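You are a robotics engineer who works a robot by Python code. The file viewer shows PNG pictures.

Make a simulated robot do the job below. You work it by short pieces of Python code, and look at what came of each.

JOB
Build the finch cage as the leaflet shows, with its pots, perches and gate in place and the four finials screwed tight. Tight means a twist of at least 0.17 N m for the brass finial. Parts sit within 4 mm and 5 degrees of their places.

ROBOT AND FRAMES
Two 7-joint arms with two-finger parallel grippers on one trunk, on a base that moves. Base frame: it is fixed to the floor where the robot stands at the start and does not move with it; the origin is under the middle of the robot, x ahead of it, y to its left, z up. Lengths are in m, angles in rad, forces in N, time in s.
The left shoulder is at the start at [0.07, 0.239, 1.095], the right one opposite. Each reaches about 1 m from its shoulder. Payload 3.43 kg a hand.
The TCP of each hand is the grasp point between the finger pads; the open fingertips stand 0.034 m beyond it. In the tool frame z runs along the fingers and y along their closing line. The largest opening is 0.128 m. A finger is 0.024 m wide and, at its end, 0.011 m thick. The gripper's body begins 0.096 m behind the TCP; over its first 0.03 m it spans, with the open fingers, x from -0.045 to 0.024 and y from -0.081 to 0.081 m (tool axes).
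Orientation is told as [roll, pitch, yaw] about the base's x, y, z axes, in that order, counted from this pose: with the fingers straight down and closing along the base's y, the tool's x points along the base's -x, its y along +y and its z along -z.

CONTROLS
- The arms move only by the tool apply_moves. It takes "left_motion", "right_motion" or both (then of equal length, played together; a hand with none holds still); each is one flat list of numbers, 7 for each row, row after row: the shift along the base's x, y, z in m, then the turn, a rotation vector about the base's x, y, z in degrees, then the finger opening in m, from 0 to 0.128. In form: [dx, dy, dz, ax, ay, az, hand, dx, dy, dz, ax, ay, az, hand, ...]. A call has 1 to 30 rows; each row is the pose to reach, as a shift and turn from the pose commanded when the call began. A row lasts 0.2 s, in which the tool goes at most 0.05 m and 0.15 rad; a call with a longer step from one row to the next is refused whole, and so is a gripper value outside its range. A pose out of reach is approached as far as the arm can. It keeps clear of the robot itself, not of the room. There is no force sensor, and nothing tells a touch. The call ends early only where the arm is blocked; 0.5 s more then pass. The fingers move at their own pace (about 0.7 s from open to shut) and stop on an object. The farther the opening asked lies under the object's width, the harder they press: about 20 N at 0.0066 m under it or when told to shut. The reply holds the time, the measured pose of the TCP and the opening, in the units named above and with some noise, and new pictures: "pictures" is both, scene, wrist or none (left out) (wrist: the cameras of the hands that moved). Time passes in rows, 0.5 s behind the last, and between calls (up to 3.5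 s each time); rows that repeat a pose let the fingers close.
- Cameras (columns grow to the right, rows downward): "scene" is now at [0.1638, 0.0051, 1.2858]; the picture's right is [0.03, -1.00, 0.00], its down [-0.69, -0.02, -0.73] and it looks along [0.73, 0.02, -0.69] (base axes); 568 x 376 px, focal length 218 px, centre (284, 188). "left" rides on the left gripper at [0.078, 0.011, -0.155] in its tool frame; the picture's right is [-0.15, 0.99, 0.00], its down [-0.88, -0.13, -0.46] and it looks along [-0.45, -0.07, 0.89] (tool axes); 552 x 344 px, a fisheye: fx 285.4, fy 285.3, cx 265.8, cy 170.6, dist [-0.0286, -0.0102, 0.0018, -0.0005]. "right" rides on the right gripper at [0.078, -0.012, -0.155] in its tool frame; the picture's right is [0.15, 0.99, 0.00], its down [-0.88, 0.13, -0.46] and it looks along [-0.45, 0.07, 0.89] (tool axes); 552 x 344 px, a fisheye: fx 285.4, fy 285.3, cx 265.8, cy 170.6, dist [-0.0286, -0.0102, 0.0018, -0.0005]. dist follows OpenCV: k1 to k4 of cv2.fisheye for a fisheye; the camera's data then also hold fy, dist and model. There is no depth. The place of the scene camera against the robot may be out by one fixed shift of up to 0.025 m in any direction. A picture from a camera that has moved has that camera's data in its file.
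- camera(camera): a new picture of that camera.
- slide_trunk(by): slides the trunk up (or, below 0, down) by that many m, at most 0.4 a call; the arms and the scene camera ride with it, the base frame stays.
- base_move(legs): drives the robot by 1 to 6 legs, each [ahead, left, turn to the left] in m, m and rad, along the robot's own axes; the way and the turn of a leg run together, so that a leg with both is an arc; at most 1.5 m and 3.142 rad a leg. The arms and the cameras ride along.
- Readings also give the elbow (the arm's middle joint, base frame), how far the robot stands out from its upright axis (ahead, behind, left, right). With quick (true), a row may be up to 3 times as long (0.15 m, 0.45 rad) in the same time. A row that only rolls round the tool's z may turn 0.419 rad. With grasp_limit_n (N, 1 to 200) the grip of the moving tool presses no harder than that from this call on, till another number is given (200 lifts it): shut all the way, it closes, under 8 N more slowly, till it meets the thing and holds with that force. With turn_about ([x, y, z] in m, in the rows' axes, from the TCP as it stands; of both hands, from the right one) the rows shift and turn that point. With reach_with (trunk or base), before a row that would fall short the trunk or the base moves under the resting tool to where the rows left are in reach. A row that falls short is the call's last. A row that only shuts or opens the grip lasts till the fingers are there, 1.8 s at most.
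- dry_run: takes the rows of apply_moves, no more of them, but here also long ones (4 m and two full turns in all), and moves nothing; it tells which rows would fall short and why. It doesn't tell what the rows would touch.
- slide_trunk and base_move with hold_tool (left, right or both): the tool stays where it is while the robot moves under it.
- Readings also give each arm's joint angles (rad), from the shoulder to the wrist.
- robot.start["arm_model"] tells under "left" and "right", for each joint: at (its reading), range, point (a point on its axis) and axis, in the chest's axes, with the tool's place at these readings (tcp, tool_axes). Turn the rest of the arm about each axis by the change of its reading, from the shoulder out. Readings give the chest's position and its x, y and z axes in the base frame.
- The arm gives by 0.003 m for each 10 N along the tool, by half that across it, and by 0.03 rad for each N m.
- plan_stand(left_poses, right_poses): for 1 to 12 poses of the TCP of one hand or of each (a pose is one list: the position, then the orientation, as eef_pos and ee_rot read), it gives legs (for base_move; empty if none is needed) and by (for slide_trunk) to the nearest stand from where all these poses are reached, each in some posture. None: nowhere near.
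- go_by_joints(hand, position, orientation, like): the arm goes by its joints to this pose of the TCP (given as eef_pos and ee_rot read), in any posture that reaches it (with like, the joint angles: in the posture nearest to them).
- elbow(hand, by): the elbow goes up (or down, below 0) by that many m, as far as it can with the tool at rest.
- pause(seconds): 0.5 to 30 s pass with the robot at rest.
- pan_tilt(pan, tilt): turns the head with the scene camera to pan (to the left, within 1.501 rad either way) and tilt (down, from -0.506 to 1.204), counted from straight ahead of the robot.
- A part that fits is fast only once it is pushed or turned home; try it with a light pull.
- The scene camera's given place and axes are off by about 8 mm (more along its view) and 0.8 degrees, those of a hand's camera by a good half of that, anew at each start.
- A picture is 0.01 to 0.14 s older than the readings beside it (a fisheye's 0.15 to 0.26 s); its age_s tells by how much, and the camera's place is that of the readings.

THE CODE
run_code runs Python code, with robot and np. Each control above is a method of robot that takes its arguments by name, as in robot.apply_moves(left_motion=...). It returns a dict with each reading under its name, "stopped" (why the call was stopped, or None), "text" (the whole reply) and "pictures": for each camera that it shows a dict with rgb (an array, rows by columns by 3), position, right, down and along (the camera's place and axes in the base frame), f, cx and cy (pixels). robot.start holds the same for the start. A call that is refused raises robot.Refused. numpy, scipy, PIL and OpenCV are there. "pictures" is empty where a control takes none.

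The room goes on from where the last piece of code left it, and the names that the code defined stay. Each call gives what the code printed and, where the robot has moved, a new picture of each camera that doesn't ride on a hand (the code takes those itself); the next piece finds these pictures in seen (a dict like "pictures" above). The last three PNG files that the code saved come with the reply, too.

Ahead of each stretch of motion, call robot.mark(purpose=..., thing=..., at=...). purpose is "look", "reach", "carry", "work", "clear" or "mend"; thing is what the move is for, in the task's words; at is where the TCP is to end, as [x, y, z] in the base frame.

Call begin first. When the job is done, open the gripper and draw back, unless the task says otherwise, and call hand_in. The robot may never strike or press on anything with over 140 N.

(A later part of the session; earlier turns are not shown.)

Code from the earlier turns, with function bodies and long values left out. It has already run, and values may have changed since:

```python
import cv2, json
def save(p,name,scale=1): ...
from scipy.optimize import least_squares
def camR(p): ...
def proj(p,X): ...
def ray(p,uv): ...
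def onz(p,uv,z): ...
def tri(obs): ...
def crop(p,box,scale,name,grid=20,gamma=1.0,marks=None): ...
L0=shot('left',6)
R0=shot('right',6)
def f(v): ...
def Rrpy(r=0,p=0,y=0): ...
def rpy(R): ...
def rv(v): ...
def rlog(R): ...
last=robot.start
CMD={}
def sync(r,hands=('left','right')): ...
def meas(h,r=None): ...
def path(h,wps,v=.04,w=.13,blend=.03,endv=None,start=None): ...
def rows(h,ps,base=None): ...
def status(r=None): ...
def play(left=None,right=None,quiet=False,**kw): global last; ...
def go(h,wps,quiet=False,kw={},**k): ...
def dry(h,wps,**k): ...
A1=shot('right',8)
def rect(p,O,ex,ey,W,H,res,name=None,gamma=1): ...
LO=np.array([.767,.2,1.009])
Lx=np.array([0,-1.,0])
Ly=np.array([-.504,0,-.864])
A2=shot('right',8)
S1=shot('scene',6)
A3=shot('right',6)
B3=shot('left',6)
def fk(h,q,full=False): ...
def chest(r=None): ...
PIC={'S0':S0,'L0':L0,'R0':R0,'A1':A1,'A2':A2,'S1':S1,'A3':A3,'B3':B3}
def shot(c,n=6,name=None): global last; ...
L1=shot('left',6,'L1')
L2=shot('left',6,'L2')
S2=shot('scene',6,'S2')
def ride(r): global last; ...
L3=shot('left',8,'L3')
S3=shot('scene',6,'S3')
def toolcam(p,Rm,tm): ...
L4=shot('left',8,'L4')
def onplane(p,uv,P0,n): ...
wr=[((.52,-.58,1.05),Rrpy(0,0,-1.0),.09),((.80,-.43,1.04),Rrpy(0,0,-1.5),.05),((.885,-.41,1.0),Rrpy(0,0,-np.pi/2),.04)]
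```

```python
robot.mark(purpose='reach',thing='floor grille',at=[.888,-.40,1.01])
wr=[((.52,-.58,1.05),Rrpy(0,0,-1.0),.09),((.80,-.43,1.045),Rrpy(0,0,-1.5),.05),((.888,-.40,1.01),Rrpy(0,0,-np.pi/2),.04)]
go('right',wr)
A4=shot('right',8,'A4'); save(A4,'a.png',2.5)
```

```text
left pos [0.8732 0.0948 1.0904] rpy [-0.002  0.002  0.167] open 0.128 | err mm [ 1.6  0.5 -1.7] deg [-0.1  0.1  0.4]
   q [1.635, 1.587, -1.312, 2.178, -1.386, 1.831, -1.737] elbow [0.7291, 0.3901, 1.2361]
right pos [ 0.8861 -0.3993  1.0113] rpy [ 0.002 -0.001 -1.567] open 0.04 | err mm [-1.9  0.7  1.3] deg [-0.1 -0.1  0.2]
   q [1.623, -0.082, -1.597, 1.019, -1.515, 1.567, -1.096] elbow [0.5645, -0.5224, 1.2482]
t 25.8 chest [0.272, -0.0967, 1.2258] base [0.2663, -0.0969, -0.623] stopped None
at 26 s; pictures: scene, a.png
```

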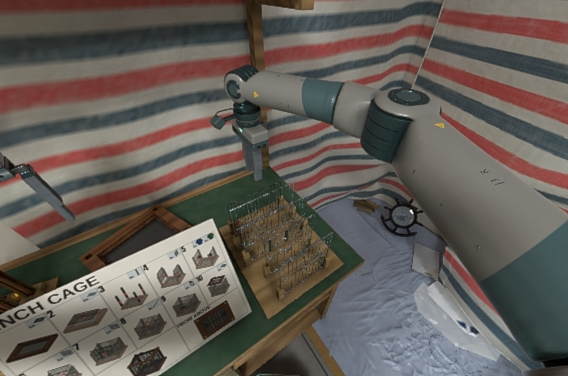

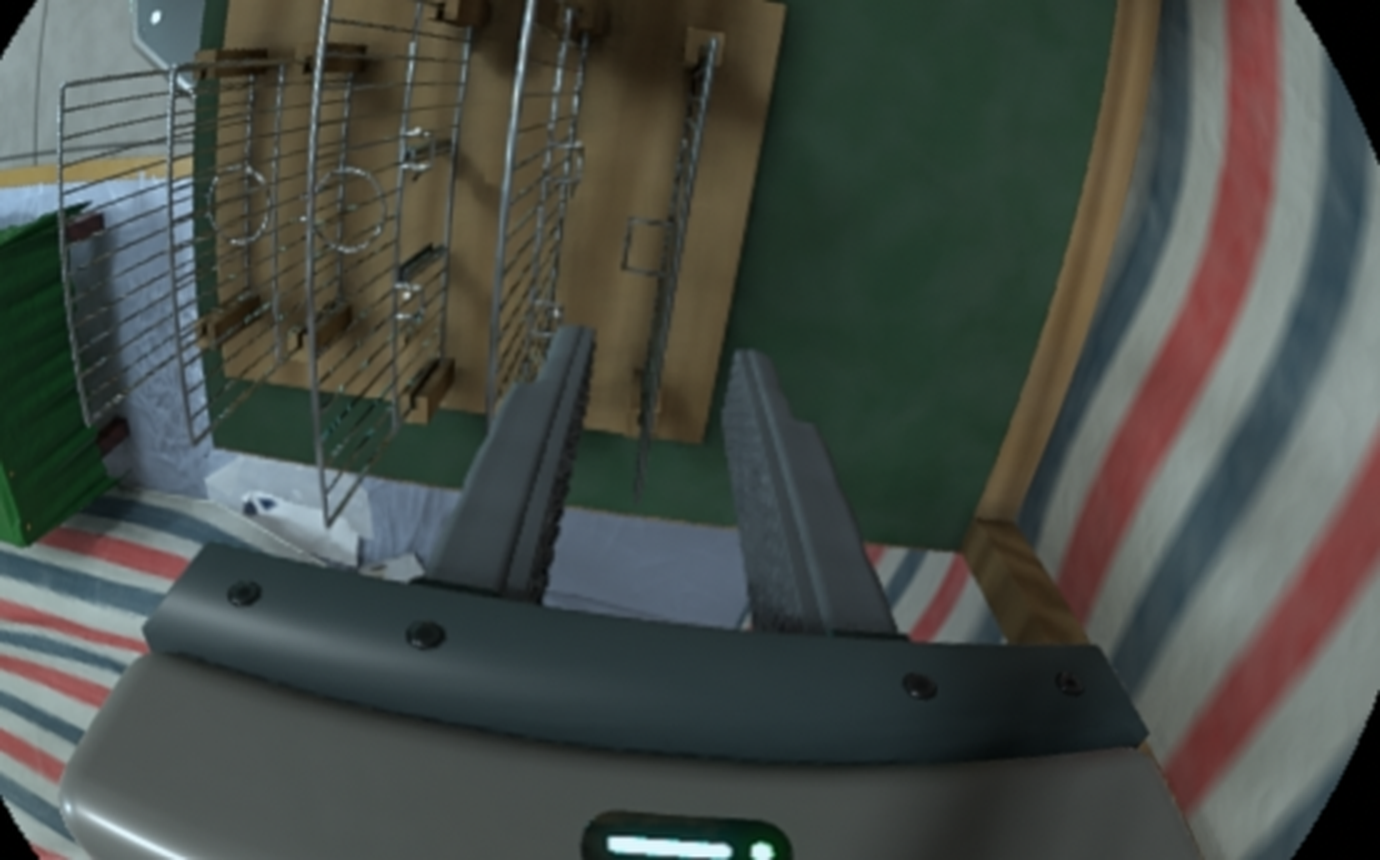

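```python
PIC['L3']=L3
CAL={'left':np.zeros(6),'right':np.zeros(6),'scene':np.zeros(6)}
def cal(p,c=None):
    """picture with the mount correction (camera axes: shift, rotvec) applied"""
    if 'raw' in p: p=p['raw']
    c=CAL[p['cam']] if c is None else c
    R=camR(p); q=dict(p); q['raw']=p; q['position']=p['position']+R@c[:3]
    q['right'],q['down'],q['along']=(R@rv(c[3:])).T
    return q
def gray(p):
    return (p['f32'] if 'f32' in p else p['rgb'].astype(np.float32))@np.array([.4,.4,.2],np.float32)
def rectg(p,O,ex,ey,W,H,res):
    u,v=np.meshgrid(np.arange(0,W,res),np.arange(0,H,res))
    X=np.array(O)+u[...,None]*np.array(ex)+v[...,None]*np.array(ey)
    uv=proj(p,X).astype(np.float32); h,w=p['rgb'].shape[:2]
    ok=(uv[...,0]>3)&(uv[...,0]<w-4)&(uv[...,1]>3)&(uv[...,1]<h-4)&(((X-p['position'])@p['along'])>0.02)
    if p['cam']!='scene': ok&=uv[...,1]<255
    return cv2.remap(gray(p),uv[...,0],uv[...,1],cv2.INTER_CUBIC),ok
def tracks(names,O,ex,ey,W,H,res=.0007,half=13,search=14,thr=.9,maxn=120,refs=None):
    ims={n:rectg(cal(PIC[n]),O,ex,ey,W,H,res) for n in names}
    out=[]
    for ref in (refs or names):
        g,ok=ims[ref]; m=cv2.erode(ok.astype(np.uint8),np.ones((2*half+1,)*2,np.uint8),borderValue=0)
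        if m.sum()==0: continue
        cs=cv2.goodFeaturesToTrack(cv2.GaussianBlur(g,(0,0),1.2),maxn,.02,12,mask=m,blockSize=9)
        if cs is None: continue
        for x,y in cs[:,0].astype(int):
            T=g[y-half:y+half+1,x-half:x+half+1]; tr={ref:(x,y)}
            for n in names:
                if n==ref: continue
                g2,ok2=ims[n]; s=half+search
                if y-s<0 or x-s<0 or y+s+1>g.shape[0] or x+s+1>g.shape[1] or not ok2[y-half:y+half+1,x-half:x+half+1].all(): continue
                c=cv2.matchTemplate(g2[y-s:y+s+1,x-s:x+s+1],T,cv2.TM_CCOEFF_NORMED)
                j,i=np.unravel_index(c.argmax(),c.shape)
                if c[j,i]<thr or min(i,j)==0 or max(i,j)==2*search: continue
                A=c[j-1:j+2,i-1:i+2]; gr=np.array([A[1,2]-A[1,0],A[2,1]-A[0,1]])/2
                hxy=(A[2,2]+A[0,0]-A[0,2]-A[2,0])/4
                Hs=np.array([[A[1,2]+A[1,0]-2*A[1,1],hxy],[hxy,A[2,1]+A[0,1]-2*A[1,1]]])
                if np.linalg.eigvalsh(Hs).max()>-.004: continue
                d=-np.linalg.solve(Hs,gr)
                if np.abs(d).max()>1: continue
                tr[n]=(x+i-search+d[0],y+j-search+d[1])
            if len(tr)>=2:
                out.append({n:proj(cal(PIC[n]),np.array(O)+u*res*np.array(ex)+v*res*np.array(ey)) for n,(u,v) in tr.items()})
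    return out
def triv(P,names,UV,M):
    A=np.zeros((len(M),3,3));b=np.zeros((len(M),3))
    for k,n in enumerate(names):
        d=ray(P[n],UV[:,k]); Q=(np.eye(3)-d[:,:,None]*d[:,None,:])*M[:,k,None,None]; A+=Q; b+=Q@P[n]['position']
    X=np.linalg.solve(A+1e-9*np.eye(3),b[...,None])[...,0]
    for it in range(1):
        A*=0;b*=0
        for k,n in enumerate(names):
            d=ray(P[n],UV[:,k]); w=M[:,k]/np.sum((X-P[n]['position'])**2,1); Q=(np.eye(3)-d[:,:,None]*d[:,None,:])*w[:,None,None]; A+=Q; b+=Q@P[n]['position']
        X=np.linalg.solve(A+1e-9*np.eye(3),b[...,None])[...,0]
    return X
def BA(TR,cams=('left','right'),extra=None,fs=.3,verbose=True):
    names=sorted({n for t in TR for n in t}); UV=np.full((len(TR),len(names),2),170.);M=np.zeros((len(TR),len(names)))
    for i,t in enumerate(TR):
        for n,uv in t.items(): UV[i,names.index(n)]=uv;M[i,names.index(n)]=1
    def res(v,full=False):
        C=dict(CAL); C.update({c:v[6*i:6*i+6] for i,c in enumerate(cams)})
        P={n:cal(PIC[n],C[PIC[n]['cam']]) for n in names}
        X=triv(P,names,UV,M)
        E=np.stack([(proj(P[n],X)-UV[:,k])*M[:,k,None] for k,n in enumerate(names)],1)
        if full: return X,E
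        pr=np.concatenate([np.r_[C[c][:3]/.005,C[c][3:]/.008]*.3 for c in cams])
        return np.r_[E[M>0].ravel(),pr,extra(C) if extra else []]
    s=least_squares(res,np.concatenate([CAL[c] for c in cams]),loss='cauchy',f_scale=fs,x_scale=.001)
    X,E=res(s.x,True); cov=np.linalg.inv(s.jac.T@s.jac)*.3**2
    for i,c in enumerate(cams):
        CAL[c]=s.x[6*i:6*i+6]; print(c,'mm',CAL[c][:3]*1000,'deg',np.degrees(CAL[c][3:]),'sd',np.sqrt(np.diag(cov))[6*i:6*i+6]*[1e3,1e3,1e3,57,57,57])
    if verbose:
        for k,n in enumerate(names): print(n,int(M[:,k].sum()),'med err',np.round(np.median(np.linalg.norm(E[M[:,k]>0,k],axis=1)),2),'mean',np.round(np.median(E[M[:,k]>0,k],0),2),end=' | ')
    return X,E,names,M
H_=['L0','B3','L1','L2','L3','L4','R0','A1','A2','A3','A4']
T1=tracks(['L0','B3','L1','L2','R0','A1','A2','A3'],LO+Lx*-.02+Ly*-.02,Lx,Ly,.46,.34)
T2=tracks(H_,(.55,-.6,.757),(1,0,0),(0,1,0),.62,1.3,res=.001,half=10,search=10)
T3=tracks(H_,(.8,-.25,.785),(1,0,0),(0,1,0),.4,.9,res=.001,half=10,search=10)
print(len(T1),len(T2),len(T3))
X,E,names,M=BA(T1+T2+T3)
```

```text
612 250 138
left mm [-5.7115  4.6428 -2.7427] deg [0.0462 0.7992 0.3233] sd [0.2054 0.2139 0.2682 0.0148 0.0226 0.0181]
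right mm [ 0.8309  4.4484 -7.6414] deg [ 0.2253  0.0118 -0.7171] sd [0.1771 0.3373 0.0955 0.0263 0.0182 0.0105]
A1 465 med err 0.17 mean [ 0.03 -0.07] | A2 402 med err 0.18 mean [-0.04  0.1 ] | A3 103 med err 0.93 mean [ 0.87 -0.06] | B3 561 med err 0.17 mean [-0.07 -0.06] | L0 506 med err 0.26 mean [-0.2  -0.02] | L1 574 med err 0.36 mean [0.31 0.05] | L2 286 med err 0.14 mean [ 0.02 -0.03] | L3 135 med err 0.58 mean [-0.2  -0.48] | L4 151 med err 0.62 mean [0.08 0.5 ] | R0 370 med err 0.19 mean [-0.05 -0.01] |
at 26 s; pictures: none, as the robot has not moved
```

```python
A4b=shot('right',8,'A4b'); L4b=shot('left',8,'L4b')
def shift(a,b,box):
    x0,y0,x1,y1=box
    ga,gb=gray(a)[y0:y1,x0:x1],gray(b)[y0:y1,x0:x1]
    W=np.eye(2,3,dtype=np.float32); cv2.findTransformECC(ga,gb,W,cv2.MOTION_TRANSLATION); return W[:,2]
for a,b,box,X in [(A4,A4b,(100,10,320,120),(.85,-.35,.8)),(L4,L4b,(190,50,320,170),(1,0,.785))]:
    print(a['position'],b['position'],np.degrees(rlog(camR(b)@camR(a).T)),'img',shift(a,b,box),'pred',proj(b,X)-proj(a,X))
rs=[robot.camera(camera='right')['pictures']['right'] for i in range(6)]
for q in rs: print(q['position'],q['age_s'],shift(A4b,q,(100,10,320,120)),np.abs(q['rgb'].astype(float)-A4b['f32']).mean())
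```

```text
[ 0.8742 -0.3219  1.1663] [ 0.8742 -0.3219  1.1663] [0. 0. 0.] img [ 0.0018 -0.0028] pred [0. 0.]
[0.7935 0.0927 1.2464] [0.7948 0.0927 1.2456] [ 0.116  -0.0025  0.0737] img [-0.3931  0.1554] pred [-0.7924 -0.5215]
[ 0.8742 -0.3219  1.1663] 0.16 [0.0015 0.0029] 3.8801220705767334
[ 0.8742 -0.3219  1.1663] 0.16 [-0.0004  0.0006] 1.3168263552087753
[ 0.8742 -0.3219  1.1663] 0.16 [-0.0016  0.003 ] 0.6987432754729765
[ 0.8742 -0.3219  1.1663] 0.16 [-0.0058  0.0042] 2.738288586082904
[ 0.8742 -0.3219  1.1663] 0.16 [-0.0016  0.0005] 1.8903902612858101
[ 0.8742 -0.3219  1.1663] 0.16 [ 0.0007 -0.004 ] 4.717144044556323
at 26 s; pictures: none, as the robot has not moved
```

```python
DP={}
PAIRS={'left':[],'right':[]}
for p,t,e in [(L0,(0.5666,0.4104,1.0171),(-.001,.003,.001)),(B3,(0.5656,0.4112,1.3168),(-.001,.004,.001)),(L1,(0.5656,0.4101,1.1488),(-.001,.003,.001)),(L2,(0.3826,0.5099,1.0924),(-.002,.002,.79)),(L3,(0.897,-0.0147,1.0905),(0,.002,-.012)),(L4,(0.8716,0.0943,1.0921),(-.002,0,.167)),(L4b,(0.8732,0.0948,1.0904),(-.002,.002,.167)),
  (R0,(0.5125,-0.1004,1.0817),(-.002,.002,0)),(A1,(0.6493,-0.1271,0.942),(-.002,-.749,-.002)),(A2,(0.6478,0.0565,0.9427),(-.004,-.748,-.003)),(A3,(0.6495,0.0569,1.2415),(-.002,-.748,-.002)),(A4,(0.8861,-0.3993,1.0113),(.002,-.001,-1.567))]:
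    R=Rrpy(*e); p['tcp']=np.array(t);p['Rt']=R; PAIRS[p['cam']].append(np.r_[R.T@(p['position']-t),rlog(R.T@camR(p))])
def mount(h):
    v=np.mean(PAIRS[h],0); t=v[:3]; t0=np.array([.078,.0115*(1 if h=='left' else -1),-.155])
    n=len(PAIRS[h]); t=(t*n+t0*8)/(n+8)
    return t,rv(v[3:])
for h in PAIRS: print(h,mount(h)[0],np.degrees(np.mean(PAIRS[h],0)[3:]),np.std(PAIRS[h],0))
def shot(c,n=8,name=None):
    ps=[robot.camera(camera=c)['pictures'][c] for i in range(n)]
    p=dict(ps[-1]); p['f32']=np.mean([q['rgb'].astype(np.float32) for q in ps],0)
    p['rgb']=np.clip(p['f32']+.5,0,255).astype(np.uint8); p['cam']=c; p['name']=name
    if c!='scene':
        p['tcp'],p['Rt']=meas(c); p['open']=last[c+'_opening']; p['cmd']=[np.copy(x) for x in CMD[c]]; p['time']=last['time']
        if not any(q.get('time')==p['time'] and q['cam']==c for q in PIC.values()):
            PAIRS[c].append(np.r_[p['Rt'].T@(p['position']-p['tcp']),rlog(p['Rt'].T@camR(p))])
    if name: PIC[name]=p
    return p
for n,p in PIC.items(): p['name']=n
def cal(p,c=None,d=None):
    if 'raw' in p: p=p['raw']
    c=CAL[p['cam']] if c is None else c
    d=DP.get(p.get('name'),np.zeros(6)) if d is None else d
    c=c+d
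    R=camR(p); q=dict(p); q['raw']=p; q['position']=p['position']+R@c[:3]
    q['right'],q['down'],q['along']=(R@rv(c[3:])).T
    return q
def intool(p,c=None):
    """the picture with its camera given in the tool frame"""
    p=p.get('raw',p); t,R=mount(p['cam']); c=CAL[p['cam']] if c is None else c
    q=dict(p); q['position']=t+R@c[:3]; q['right'],q['down'],q['along']=(R@rv(c[3:])).T
    return q
def toolpose(p):
    """tool pose in the base frame from the (corrected) camera pose"""
    a=cal(p); b=intool(p); R=camR(a)@camR(b).T; return a['position']-R@b['position'],R
def BA(TR,cams=('left','right'),extra=None,fs=.2,sig=.25):
    names=sorted({n for t in TR for n in t}); UV=np.full((len(TR),len(names),2),170.);M=np.zeros((len(TR),len(names)))
    for i,t in enumerate(TR):
        for n,uv in t.items(): UV[i,names.index(n)]=uv;M[i,names.index(n)]=1
    nc=6*len(cams); sp=np.r_[[.0006]*3,[.0012]*3]
    def res(v,full=False):
        C=dict(CAL); C.update({c:v[6*i:6*i+6] for i,c in enumerate(cams)}); D=v[nc:].reshape(-1,6)
        P={n:cal(PIC[n],C[PIC[n]['cam']],D[k]) for k,n in enumerate(names)}
        X=triv(P,names,UV,M)
        E=np.stack([(proj(P[n],X)-UV[:,k])*M[:,k,None] for k,n in enumerate(names)],1)
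        if full: return X,E
        e=E[M>0].ravel(); e=np.sign(e)*fs*np.sqrt(np.log1p((e/fs)**2))/sig
        pr=[np.r_[C[c][:3]/.005,C[c][3:]/.008] for c in cams]
        return np.concatenate([e,(D/sp).ravel()]+pr+[extra(C) if extra else []])
    s=least_squares(res,np.concatenate([CAL[c] for c in cams]+[DP.get(n,np.zeros(6)) for n in names]),x_scale=.001,max_nfev=12)
    X,E=res(s.x,True); cov=np.linalg.inv(s.jac.T@s.jac)
    for i,c in enumerate(cams):
        CAL[c]=s.x[6*i:6*i+6]; print(c,'mm',np.round(CAL[c][:3]*1000,2),'deg',np.round(np.degrees(CAL[c][3:]),3),'sd',np.round(np.sqrt(np.diag(cov))[6*i:6*i+6]*[1e3,1e3,1e3,57,57,57],2))
    for k,n in enumerate(names):
        DP[n]=s.x[nc+6*k:nc+6*k+6]
        print(n,int(M[:,k].sum()),'med',np.round(np.median(np.linalg.norm(E[M[:,k]>0,k],axis=1)),2),np.round(DP[n]*1000,1))
    return X,E,names,M
H_=['L0','B3','L1','L2','L3','L4','L4b','R0','A1','A2','A3','A4']
T2=tracks(H_,(.55,-.6,.757),(1,0,0),(0,1,0),.62,1.3,res=.001,half=10,search=10)
T3=tracks(H_,(.8,-.25,.785),(1,0,0),(0,1,0),.4,.9,res=.001,half=10,search=10)
X,E,names,M=BA(T1[::2]+T2+T3)
tips=lambda o:np.array([[sx*.012,sy*o/2,.034] for sy in(-1,1) for sx in (1,-1)])
print(proj(intool(L2),tips(.128)),'seen (176.5,142.3),(185,170),(357.6,115.7),(358.7,146.2)')
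print(proj(intool(A4),tips(.04)))
crop(A4,(200,0,330,210),6,'a.png',gamma=.7,marks=proj(intool(A4),tips(.04)),grid=10)
```

```text
left [ 0.0778  0.0114 -0.1549] [-19.9954 -23.3563  96.3691] [0.0009 0.0007 0.0008 0.0013 0.0007 0.0016]
right [ 0.0777 -0.0114 -0.1553] [-22.3545 -19.2479  80.023 ] [0.0006 0.0003 0.0006 0.0013 0.0017 0.0007]
left mm [-4.03  4.83  3.67] deg [0.285 0.409 0.515] sd [1.04 0.86 1.07 0.07 0.06 0.07]
right mm [ 0.28 -0.37 -7.69] deg [ 0.117  0.023 -0.456] sd [1.03 0.98 0.87 0.08 0.06 0.07]
A1 254 med 0.06 [ 0.3 -0.5  0.8  0.2 -0.2  0.1]
A2 222 med 0.09 [-0.2  0.5  0.2 -0.5 -0.8 -0.6]
A3 97 med 0.16 [ 0.  -0.1 -1.   0.3  2.1 -0.9]
A4 2 med 0.04 [ 0.  -0.2  0.   0.3  0.1  0.3]
B3 384 med 0.13 [ 0.2  0.1 -0.2 -1.   0.9 -0.8]
L0 326 med 0.09 [-1.6 -0.1  0.3  0.  -0.6 -1.4]
L1 387 med 0.11 [ 1.3  0.7 -0.1 -1.  -0.5  1.4]
L2 218 med 0.1 [ 0.2 -0.1 -0.4  0.   0.6 -1.1]
L3 215 med 0.19 [-0.6 -1.1 -0.4  1.2  0.9  0.1]
L4 417 med 0.1 [ 0.7 -0.2  0.8 -1.6 -0.8  0.4]
L4b 412 med 0.09 [-0.2  0.8  0.2  2.5 -0.4  1.6]
R0 210 med 0.1 [-0.2  0.2 -0.1 -0.3 -1.1  0.9]
[[179.8839 140.5188]
 [188.2311 169.7454]
 [356.8216 114.574 ]
 [357.8725 145.6118]] seen (176.5,142.3),(185,170),(357.6,115.7),(358.7,146.2)
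[[240.5441 130.8606]
 [236.8532 160.415 ]
 [294.6368 138.7587]
 [288.6174 167.6481]]
at 26 s; pictures: a.png
```

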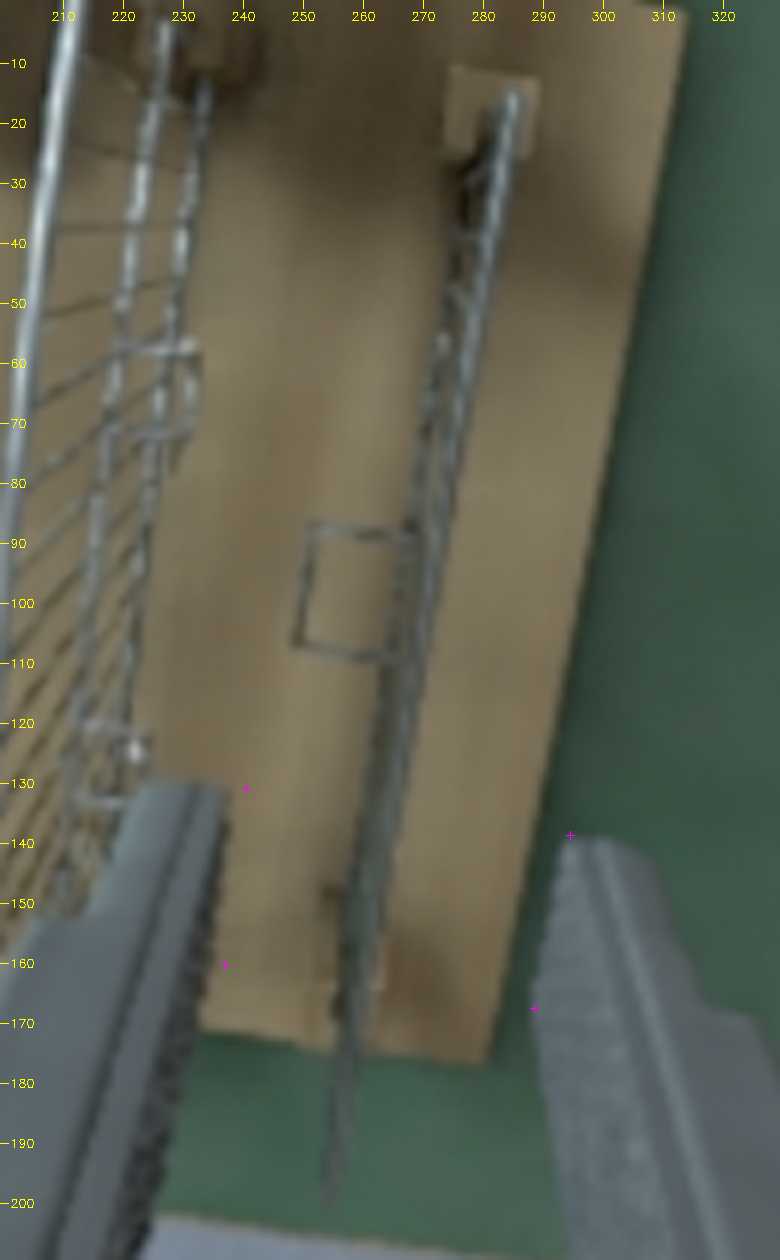

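```python
FT={'left':[(.128,np.array([(176.5,142.3),(185,170),(357.6,115.7),(358.7,146.2)]))],
    'right':[(.128,np.array([(178.5,124),(178.5,152),(350.5,148.7),(342.5,175)])),(.04,np.array([(238,131),(234.3,160),(293.7,139.3),(287.8,166.5)]))]}
def fing(C,show=False):
    def r(g):
        out=[]
        for h,Ls in FT.items():
            q=intool({'cam':h,**{k:PIC['L0'][k] for k in ('f','fy','cx','cy','dist','model')}},C[h])
            for o,uv in Ls: out.append(((proj(q,tips(o+g[0])+[0,0,g[1]])-uv)/.8).ravel())
        return np.r_[np.concatenate(out),g[0]/.002,g[1]/.001]
    r0=r([0,0]); J=np.stack([(r([1e-4,0])-r0)/1e-4,(r([0,1e-4])-r0)/1e-4],1); g=-np.linalg.lstsq(J,r0,rcond=None)[0]
    if show: print('gap,tip',g,np.round(r(g)*.8,1))
    return r0+J@g
X,E,names,M=BA(T1[::2]+T2+T3,extra=fing); fing(CAL,True)
a=cal(A4)
print('top edge',onz(a,[(285.2,14.5),(254.3,200)],.905)); print('handle',onz(a,[(251.7,86.7),(249,107),(267.5,88.7),(265,109)],.831))
print('block',onz(a,[(274.3,10),(289.3,12.5),(273,24)],.815), 'board',onz(a,[(314,2),(280.5,176.5)],.757))
print(tri([(a,(314,2)),(cal(L3),(148,122.5))]),tri([(a,(280.5,176.5)),(cal(L3),(51.5,150))]),tri([(a,(254.3,200)),(cal(L3),(16,155))]))
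print(tri([(a,(251.7,86.7)),(cal(L3),(67.5,118.5))]),tri([(a,(249,107)),(cal(L3),(58,121))]))
print(toolpose(A4),CMD['right'])
```

```text
left mm [-3.02  4.42  3.84] deg [0.303 0.408 0.478] sd [0.37 0.47 0.75 0.07 0.06 0.06]
right mm [ 1.44 -0.13 -7.76] deg [ 0.14   0.035 -0.484] sd [0.32 0.49 0.67 0.08 0.06 0.06]
A1 254 med 0.06 [ 0.2 -0.5  0.8  0.3 -0.2  0. ]
A2 222 med 0.09 [-0.3  0.3  0.1 -0.4 -0.8 -0.6]
A3 97 med 0.17 [ 0.  -0.2 -1.   0.3  2.1 -0.9]
A4 2 med 0.06 [ 0.1 -0.3  0.   0.5  0.2  0.4]
B3 384 med 0.13 [ 0.1  0.  -0.3 -1.   0.8 -0.8]
L0 326 med 0.09 [-1.7 -0.2  0.1  0.1 -0.8 -1.4]
L1 387 med 0.11 [ 1.2  0.7 -0.3 -1.  -0.7  1.5]
L2 218 med 0.1 [ 0.1  0.3 -0.3 -0.1  0.7 -1.1]
L3 215 med 0.19 [-0.5 -1.1 -0.5  1.2  1.   0.1]
L4 417 med 0.1 [ 0.6 -0.2  0.7 -1.8 -0.5  0.4]
L4b 412 med 0.1 [-0.   1.   0.2  2.5 -0.4  1.6]
R0 210 med 0.1 [-0.2  0.2  0.  -0.1 -1.5  0.9]
gap,tip [ 0.0021 -0.0004] [ 0.6 -0.7  0.5  0.8 -0.4 -0.5 -0.5  0.1  0.8 -0.8 -0.3  0.6 -0.3 -0.6 -0.4  0.6 -0.5 -0.4 -0.4  0.2  0.8 -0.3  0.6  1.4  0.8 -0.3]
top edge [[ 0.8888 -0.2939  0.905 ]
 [ 0.889  -0.492   0.905 ]]
handle [[ 0.8674 -0.3814  0.831 ]
 [ 0.8678 -0.4073  0.831 ]
 [ 0.8866 -0.381   0.831 ]
 [ 0.8876 -0.4069  0.831 ]]
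block [[ 0.8794 -0.2824  0.815 ]
 [ 0.8978 -0.2824  0.815 ]
 [ 0.8807 -0.3006  0.815 ]] board [[ 0.9333 -0.2534  0.757 ]
 [ 0.9333 -0.5355  0.757 ]]
(array([ 0.9343, -0.2515,  0.7439]), [array([-0.6, -0. ]), array([0.1, 0.4])]) (array([ 0.9359, -0.5443,  0.7401]), [array([0.1, 0. ]), array([-0. , -0.1])]) (array([ 0.89  , -0.5039,  0.8867]), [array([ 0., -0.]), array([-0., -0.])])
(array([ 0.868 , -0.3833,  0.8201]), [array([ 0.7, -0. ]), array([-0.2, -0.4])]) (array([ 0.8671, -0.4101,  0.8206]), [array([-0.3,  0. ]), array([0.1, 0.2])])
(array([ 0.886 , -0.3997,  1.0111]), array([[-0.0021,  1.    ,  0.0015],
       [ 1.    ,  0.0021, -0.0026],
       [-0.0026,  0.0015, -1.    ]])) [array([ 0.888, -0.4  ,  1.01 ]), array([[-0.,  1.,  0.],
       [ 1.,  0.,  0.],
       [ 0.,  0., -1.]]), np.float64(0.04)]
at 26 s; pictures: none, as the robot has not moved
```

```python
l3,l4,b3=cal(L3),cal(L4b),cal(B3)
print('boardL',tri([(cal(L0),(197.6,155)),(cal(R0),(422.5,184)),(b3,(221.4,108.7))]))
print('leaf',tri([(cal(L0),(145.3,139.3)),(cal(R0),(399,161.3)),(b3,(187.7,99))]))
print('foot',tri([(cal(L0),(177,229)),(b3,(203.7,163)),(l3,(374,20))]))
crop(L4b,(115,60,310,230),7,'a.png',gamma=.55,grid=10)
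print(onplane(a,[(285.2,14.5),(254.3,200)],(0,0,.888),(0,0,1)))
```

```text
boardL (array([0.6592, 0.2814, 0.7466]), [array([-0.2, -0.5]), array([0. , 0.1]), array([0.1, 0.2])])
leaf (array([0.6157, 0.1971, 0.7469]), [array([ 0.1, -0.3]), array([0. , 0.1]), array([-0.1,  0.2])])
foot (array([0.808 , 0.1958, 0.7428]), [array([ 0.3, -0.5]), array([-0.2,  0.5]), array([ 0. , -0.3])])
[[ 0.8896 -0.2924  0.888 ]
 [ 0.8899 -0.5031  0.888 ]]
at 26 s; pictures: a.png
```

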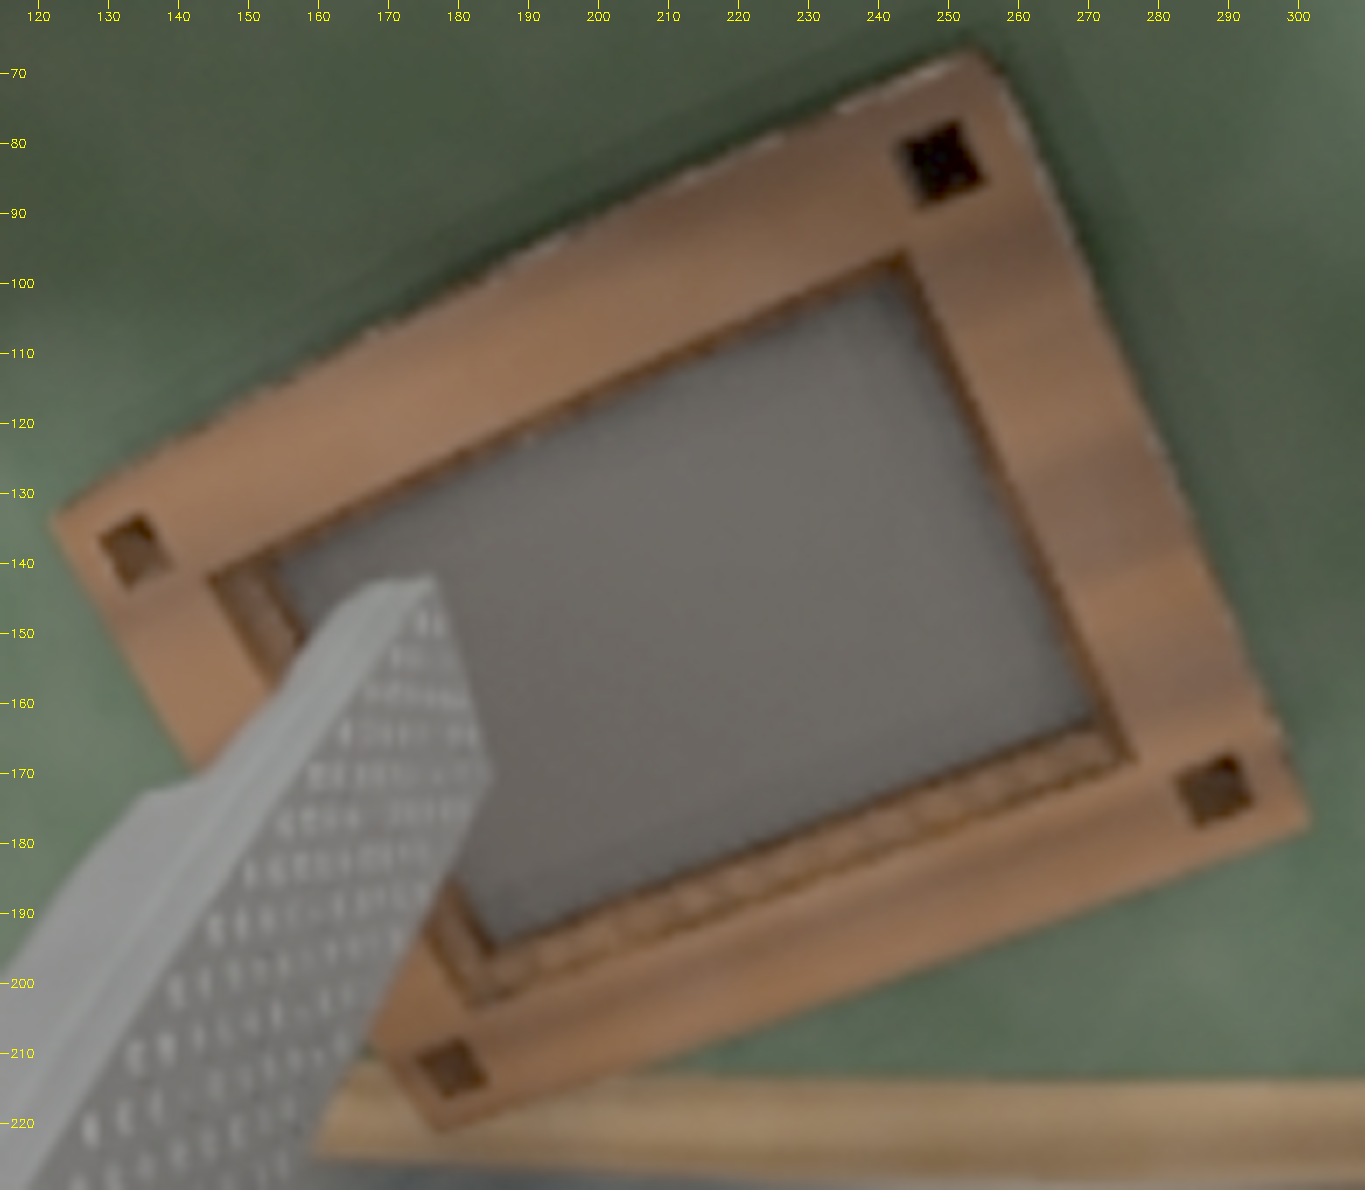

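```python
# base axes: u = front->back, v = right->left.  (su,sv,kind)
obsB={'L3':[(-1,1,'h',(312.5,63)),(-1,-1,'h',(195.8,137)),(1,-1,'h',(251.8,207.7)),(-1,1,'r',(309.5,75.7)),(-1,-1,'r',(208,139)),(1,-1,'r',(254.5,198.3)),(1,1,'r',(348.7,145.3)),(1,-1,'o',(249.7,218.5)),(-1,-1,'o',(181.3,135))],
'L4b':[(-1,1,'h',(249,83)),(-1,-1,'h',(133.5,138.2)),(1,-1,'h',(179,212.2)),(1,1,'h',(288,172.6)),(-1,1,'r',(244.3,95.2)),(-1,-1,'r',(143.8,141.7)),(1,-1,'r',(182,204)),(1,1,'r',(277,168.5)),(1,1,'o',(302,177.3)),(1,-1,'o',(177,221.7)),(-1,-1,'o',(121.3,133.7))],
'B3':[(1,1,'h',(203,234.7))],'A3':[(1,1,'h',(298,60.5)),(1,-1,'h',(217.5,71.5))]}
def bpt(v,u_,v_,dz=0): return np.array([v[0]+np.cos(v[2])*u_-np.sin(v[2])*v_, v[1]+np.sin(v[2])*u_+np.cos(v[2])*v_, v[3]+dz])
def fB(v):
    S={'h':v[4:6],'r':v[6:8],'o':v[8:10]}
    return np.concatenate([proj(cal(PIC[n]),bpt(v,su*S[k][0]/2,sv*S[k][1]/2))-uv for n,o in obsB.items() for su,sv,k,uv in o])
s=least_squares(fB,[1,0,.42,.78,.17,.23,.14,.2,.2,.27]); BASE=s.x; print(BASE,np.degrees(BASE[2]),np.round(s.fun,1)); print(np.sqrt(np.diag(np.linalg.inv(s.jac.T@s.jac)))*.4)
print(tri([(l3,(255.5,188.5)),(l4,(185.3,196.3))]),tri([(l3,(341,139.5)),(l4,(270.3,162.3))]))
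print(onz(l4,[(251.5,76.5),(242.7,80.5),(246.3,89.5),(255.5,85.3)],BASE[3]))
```

```text
[ 1.0066 -0.0077  0.4112  0.7734  0.1793  0.2401  0.1482  0.2079  0.2187  0.2798] 23.56236296960992 [ 0.3 -0.1  0.2  0.   0.1  0.2 -0.2 -0.2  0.1  0.1 -0.2  0.4  0.2  0.  -0.4  0.4 -0.1 -0.6 -0.1  0.   0.5  0.1  0.2 -0.   0.1 -0.4 -0.5 -0.1  0.4  0.2 -0.3
  0.  -0.1 -0.2 -0.5 -0.2 -0.5  0.2  0.4  0.   0.5  0.3  0.2  0.3  0.2  0. ]
[0.0005 0.0002 0.0012 0.0012 0.0008 0.0007 0.0007 0.0008 0.0009 0.001 ]
(array([ 1.1053, -0.0685,  0.757 ]), [array([0.4, 0.9]), array([-0.2, -0.9])]) (array([1.0232, 0.1048, 0.7665]), [array([0.2, 0.4]), array([-0.1, -0.5])])
[[0.8653 0.0707 0.7734]
 [0.8721 0.0562 0.7734]
 [0.8875 0.0622 0.7734]
 [0.8803 0.0774 0.7734]]
at 26 s; pictures: none, as the robot has not moved
```

```python
S4=shot('scene',8,'S4')
for n in ('S0','S1','S2','S3'): PIC[n]['name']=n
TS=tracks(['S0','S1','S2','S3','S4','L1','R0','A1','A2','B3'],LO+Lx*-.02+Ly*-.02,Lx,Ly,.46,.34,res=.0012,half=12,search=14,thr=.85,maxn=60,refs=['S2','S3','S4'])
TS2=tracks(['S0','S1','S2','S3','S4','L1','R0','L3','L4b','B3'],(.5,-.65,.745),(1,0,0),(0,1,0),.72,1.6,res=.002,half=10,search=10,thr=.85,maxn=80,refs=['S1','S2','S3','S4'])
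print(len(TS),len(TS2))
X,E,names,M=BA(T1[::3]+T2+T3+TS+TS2,cams=('left','right','scene'),extra=fing)
crop(S4,(200,0,330,130),8,'a.png',grid=10); crop(S3,(170,0,270,40),8,'b.png',grid=10)
```

```text
162 165
left mm [-3.11  4.36  4.72] deg [0.316 0.442 0.357] sd [0.36 0.46 0.72 0.07 0.06 0.05]
right mm [ 0.87 -0.06 -6.49] deg [ 0.182  0.162 -0.567] sd [0.29 0.47 0.62 0.07 0.06 0.05]
scene mm [-1.3  -0.56 -4.19] deg [-0.477  0.032 -0.168] sd [0.73 0.83 0.76 0.06 0.06 0.06]
A1 280 med 0.08 [-0.  -0.5  1.1  0.4  0.1  0.1]
A2 261 med 0.09 [-0.5  0.1 -0.  -0.2 -0.4 -0.5]
A3 90 med 0.17 [ 0.1 -0.3 -0.9  0.2  2.  -0.6]
A4 2 med 0.09 [ 0.1 -0.4  0.   0.6  0.3  0.5]
B3 445 med 0.13 [-0.  -0.  -0.2 -0.9  0.7 -0.9]
L0 251 med 0.1 [-1.8 -0.2  0.1  0.3 -1.3 -1.6]
L1 379 med 0.12 [ 0.9  0.6 -0.3 -1.  -0.7  1.3]
L2 182 med 0.1 [-0.1 -0.1 -0.4  1.   0.2 -1.3]
L3 215 med 0.19 [-0.2 -0.9 -0.4  0.7  1.4  0.3]
L4 417 med 0.1 [ 0.8 -0.1  0.8 -2.2 -0.2  0.5]
L4b 412 med 0.09 [ 0.1  1.1  0.2  2.1 -0.1  1.7]
R0 283 med 0.13 [-0.6  0.9 -0.1 -0.7 -2.6 -0.1]
S0 180 med 0.1 [-1.  -0.3  0.2  0.8 -1.8 -0.2]
S1 197 med 0.1 [-0.2  0.   0.2  0.5 -1.1  0.8]
S2 210 med 0.08 [-0.5 -0.1  0.3  0.8 -1.8  0.2]
S3 238 med 0.07 [ 1.3  0.  -0.2 -1.3  2.6 -1. ]
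S4 272 med 0.07 [ 0.3  0.4 -0.5 -0.9  2.1  0.1]
at 26 s; pictures: a.png, b.png
```

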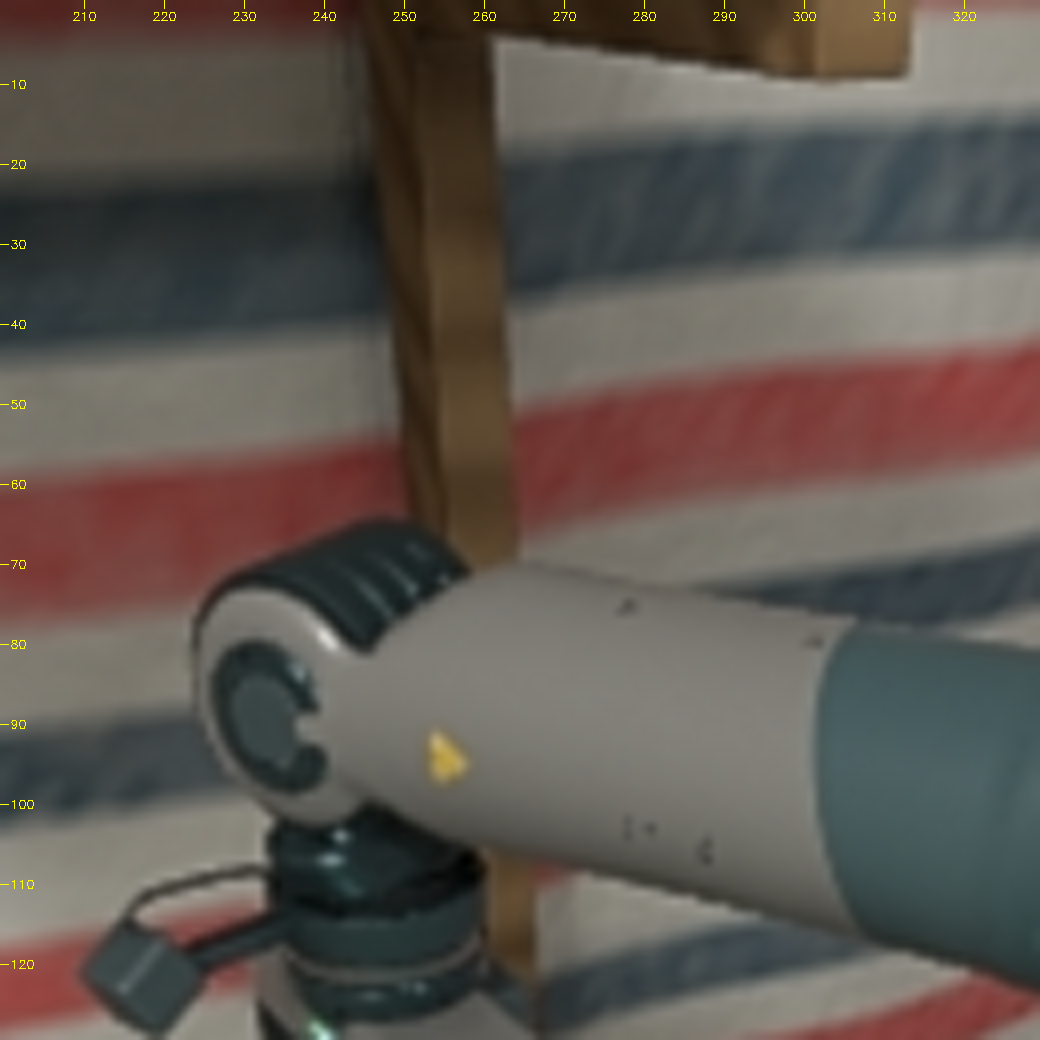

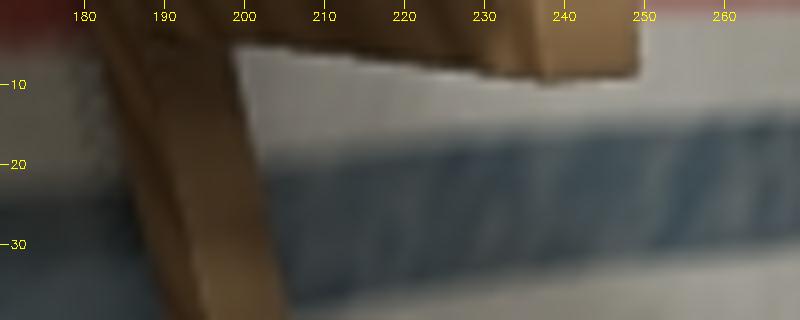

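```python
s1,s3,s4,a3,a=cal(S1),cal(S3),cal(S4),cal(A3),cal(A4)
for x in (.86,.88,.9,.92): print(x,onplane(s1,(440,61.5),(x,0,0),(1,0,0)),onplane(a3,(28,286.5),(x,0,0),(1,0,0)),onplane(s1,(507,61.5),(x,0,0),(1,0,0)),onplane(s4,(312.5,9),(x,0,0),(1,0,0)))
print('wrist top',onplane(s4,(247,64.5),(0,-.43,0),(0,1,0)),onplane(s4,(247,64.5),(.87,0,0),(1,0,0)), 'cam corner',onplane(s4,[(209.5,121),(219,129),(214,115)],(.874,0,0),(1,0,0)))
print('side1 top',tri([(a,(25,35)),(s3,(247.5,267.5))]),tri([(a,(35,170)),(s3,(297,227))]))
print('side2 top',tri([(a,(69,27)),(s3,(230,246.5))]),tri([(a,(78,177)),(s3,(277.5,211.5))]))
print('front top',tri([(a,(131,209.5)),(s3,(269.5,194))]))
print('grille',tri([(a,(285.2,14.5)),(s3,(188,214))]),tri([(a,(254.3,200)),(s3,(243,184))]))
s=least_squares(fB,BASE); BASE=s.x; print(BASE,np.degrees(BASE[2]))
```

```text
0.86 [ 0.86   -0.4016  1.4256] [ 0.86   -0.2817  1.4153] [ 0.86   -0.5823  1.4277] [ 0.86   -0.5623  1.3752]
0.88 [ 0.88   -0.4133  1.4209] [ 0.88   -0.299   1.4211] [ 0.88   -0.5992  1.4231] [ 0.88   -0.5788  1.3733]
0.9 [ 0.9    -0.4251  1.4162] [ 0.9    -0.3163  1.4268] [ 0.9    -0.6161  1.4184] [ 0.9    -0.5953  1.3713]
0.92 [ 0.92   -0.4369  1.4115] [ 0.92   -0.3336  1.4326] [ 0.92   -0.6331  1.4138] [ 0.92   -0.6118  1.3693]
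wrist top [ 0.9266 -0.43    1.2739] [ 0.87   -0.4034  1.2897] cam corner [[ 0.874  -0.2992  1.1889]
 [ 0.874  -0.3164  1.164 ]
 [ 0.874  -0.3122  1.1997]]
side1 top (array([ 0.6088, -0.3141,  0.9348]), [array([ 0.3, -1.1]), array([ 0.5, -0.3])]) (array([ 0.609 , -0.4807,  0.9357]), [array([ 0.1, -1. ]), array([ 0.3, -0.4])])
side2 top (array([ 0.6828, -0.3142,  0.9363]), [array([ 0., -0.]), array([ 0., -0.])]) (array([ 0.6855, -0.4785,  0.9356]), [array([ 0. , -0.5]), array([ 0.1, -0.2])])
front top (array([ 0.7545, -0.5077,  0.9364]), [array([ 0. , -0.4]), array([ 0.1, -0.1])])
grille (array([ 0.889 , -0.2931,  0.8997]), [array([ 0.4, -0.8]), array([ 0.3, -0.1])]) (array([ 0.8898, -0.4983,  0.894 ]), [array([ 0. , -0.3]), array([ 0. , -0.1])])
[ 1.0074 -0.0072  0.4135  0.7726  0.1794  0.2402  0.1482  0.2079  0.2187  0.2798] 23.689603721375633
at 26 s; pictures: none, as the robot has not moved
```

```python
robot.mark(purpose='reach',thing='floor grille',at=[.890,-.396,.898])
ps=path('right',[((.890,-.396,.95),None,.026),((.890,-.396,.898),None,.024)],v=.025)
play(right=ps)
A5=shot('right',8,'A5'); a=cal(A5)
crop(A5,(160,0,360,260),5,'a.png',gamma=.7,marks=np.r_[proj(intool(A5),tips(0.002)),proj(a,[(.8895,y,.896) for y in np.arange(-.49,-.29,.02)])])
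print(toolpose(A5)[0])
```

```text
left pos [0.8732 0.095  1.0903] rpy [-0.002  0.002  0.167] open 0.128 | err mm [ 1.6  0.7 -1.8] deg [-0.1  0.1  0.4]
   q [1.635, 1.587, -1.312, 2.178, -1.386, 1.831, -1.737] elbow [0.7291, 0.3901, 1.2361]
right pos [ 0.8895 -0.3966  0.9012] rpy [-0.005  0.001 -1.569] open 0.0245 | err mm [-0.5 -0.6  3.2] deg [0.1 0.3 0.1]
   q [1.477, -0.113, -1.67, 0.951, -1.595, 1.443, -1.124] elbow [0.5714, -0.5109, 1.186]
t 27.6 chest [0.2721, -0.0965, 1.2258] base [0.2663, -0.0969, -0.623] stopped None
[ 0.8892 -0.3968  0.901 ]
at 28 s; pictures: scene, a.png
```

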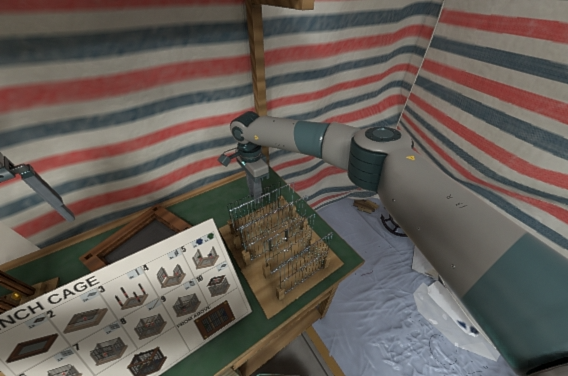

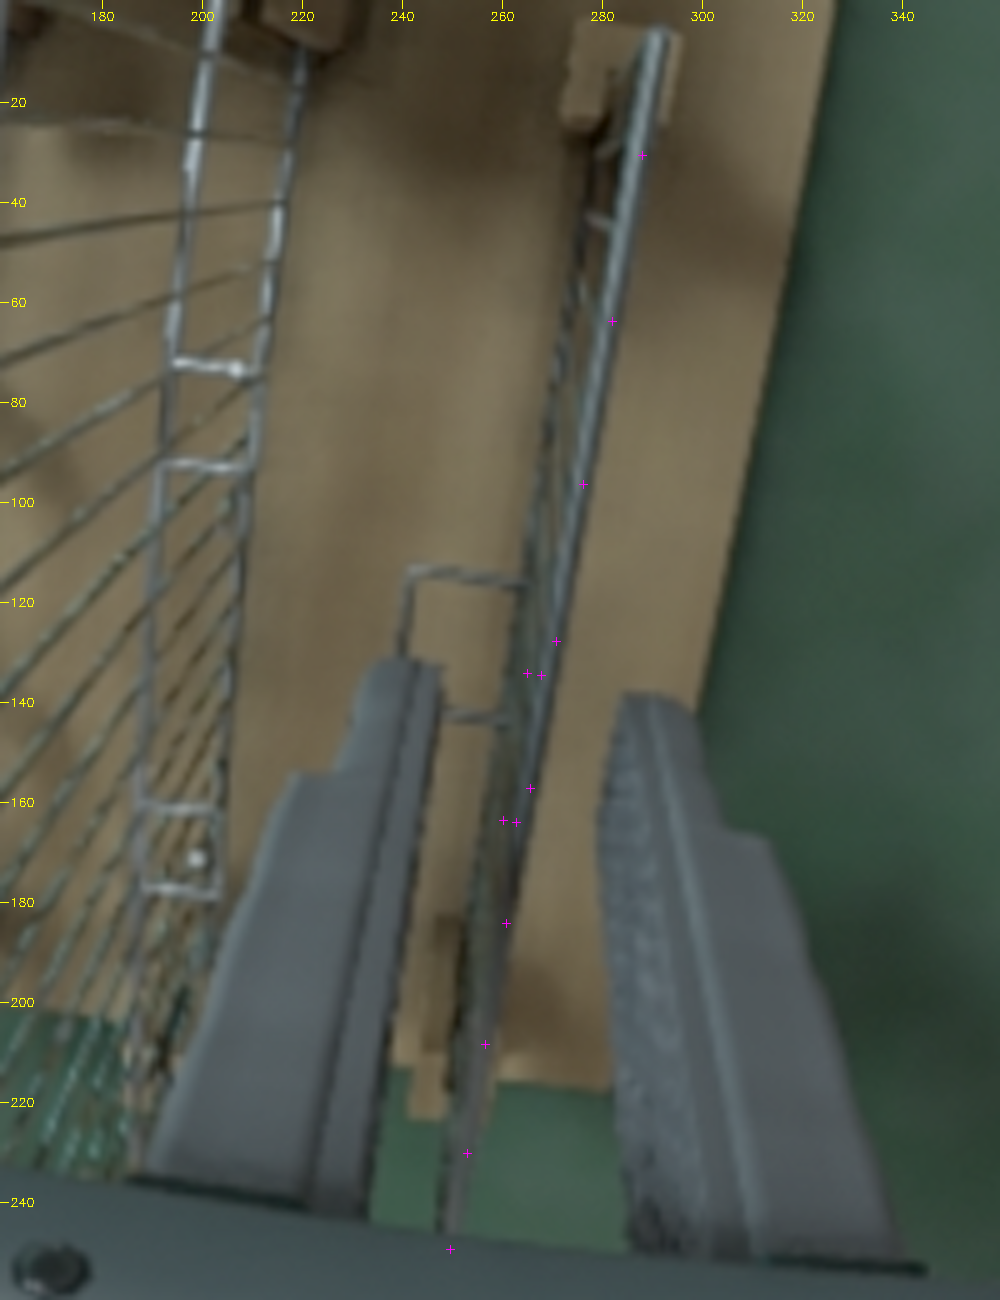

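```python
def hold(h,n=1,o=None):
    c=CMD[h]; return [[c[0],c[1],c[2] if o is None else o]]*n
robot.mark(purpose='carry',thing='floor grille',at=[.885,-.396,1.09])
play(right=hold('right',1,0.0),quiet=True); print(last['right_opening'])
go('right',[((.890,-.396,.98),),((.885,-.396,1.09),)],v=.03)
A6=shot('right',8,'A6'); save(A6,'a.png',2)
def Rhand(az):
    d=np.array([np.cos(az),np.sin(az),0]); y=np.array([0,0,-1.]); return np.stack([np.cross(y,d),y,d],1)
RH=Rhand(np.radians(60)); HC=np.array([.70,-.33,1.07]); pH=HC-.075*RH[:,2]
Rv=Rrpy(0,0,np.radians(-210))
def slerp(A,B,t): return rv(rlog(B@A.T)*t)@A
wr=[((.84,-.40,1.125),Rrpy(0,0,np.radians(-100))),((.72,-.42,1.14),slerp(Rrpy(0,0,np.radians(-100)),RH,.45)),(pH,RH)]
r=dry('right',wr)
```

```text
0.0025
left pos [0.8732 0.0949 1.0904] rpy [-0.002  0.002  0.167] open 0.128 | err mm [ 1.6  0.6 -1.7] deg [-0.1  0.1  0.4]
   q [1.635, 1.587, -1.312, 2.178, -1.386, 1.831, -1.737] elbow [0.7291, 0.3901, 1.2361]
right pos [ 0.8857 -0.3931  1.09  ] rpy [-0.002  0.004 -1.568] open 0.0025 | err mm [0.7 2.9 0. ] deg [0.2 0.1 0.2]
   q [1.726, -0.098, -1.539, 0.983, -1.449, 1.665, -1.108] elbow [0.5631, -0.515, 1.2923]
t 30.3 chest [0.272, -0.0966, 1.2257] base [0.2663, -0.0969, -0.623] stopped None
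every row is in reach
at 30 s; pictures: scene, a.png
```

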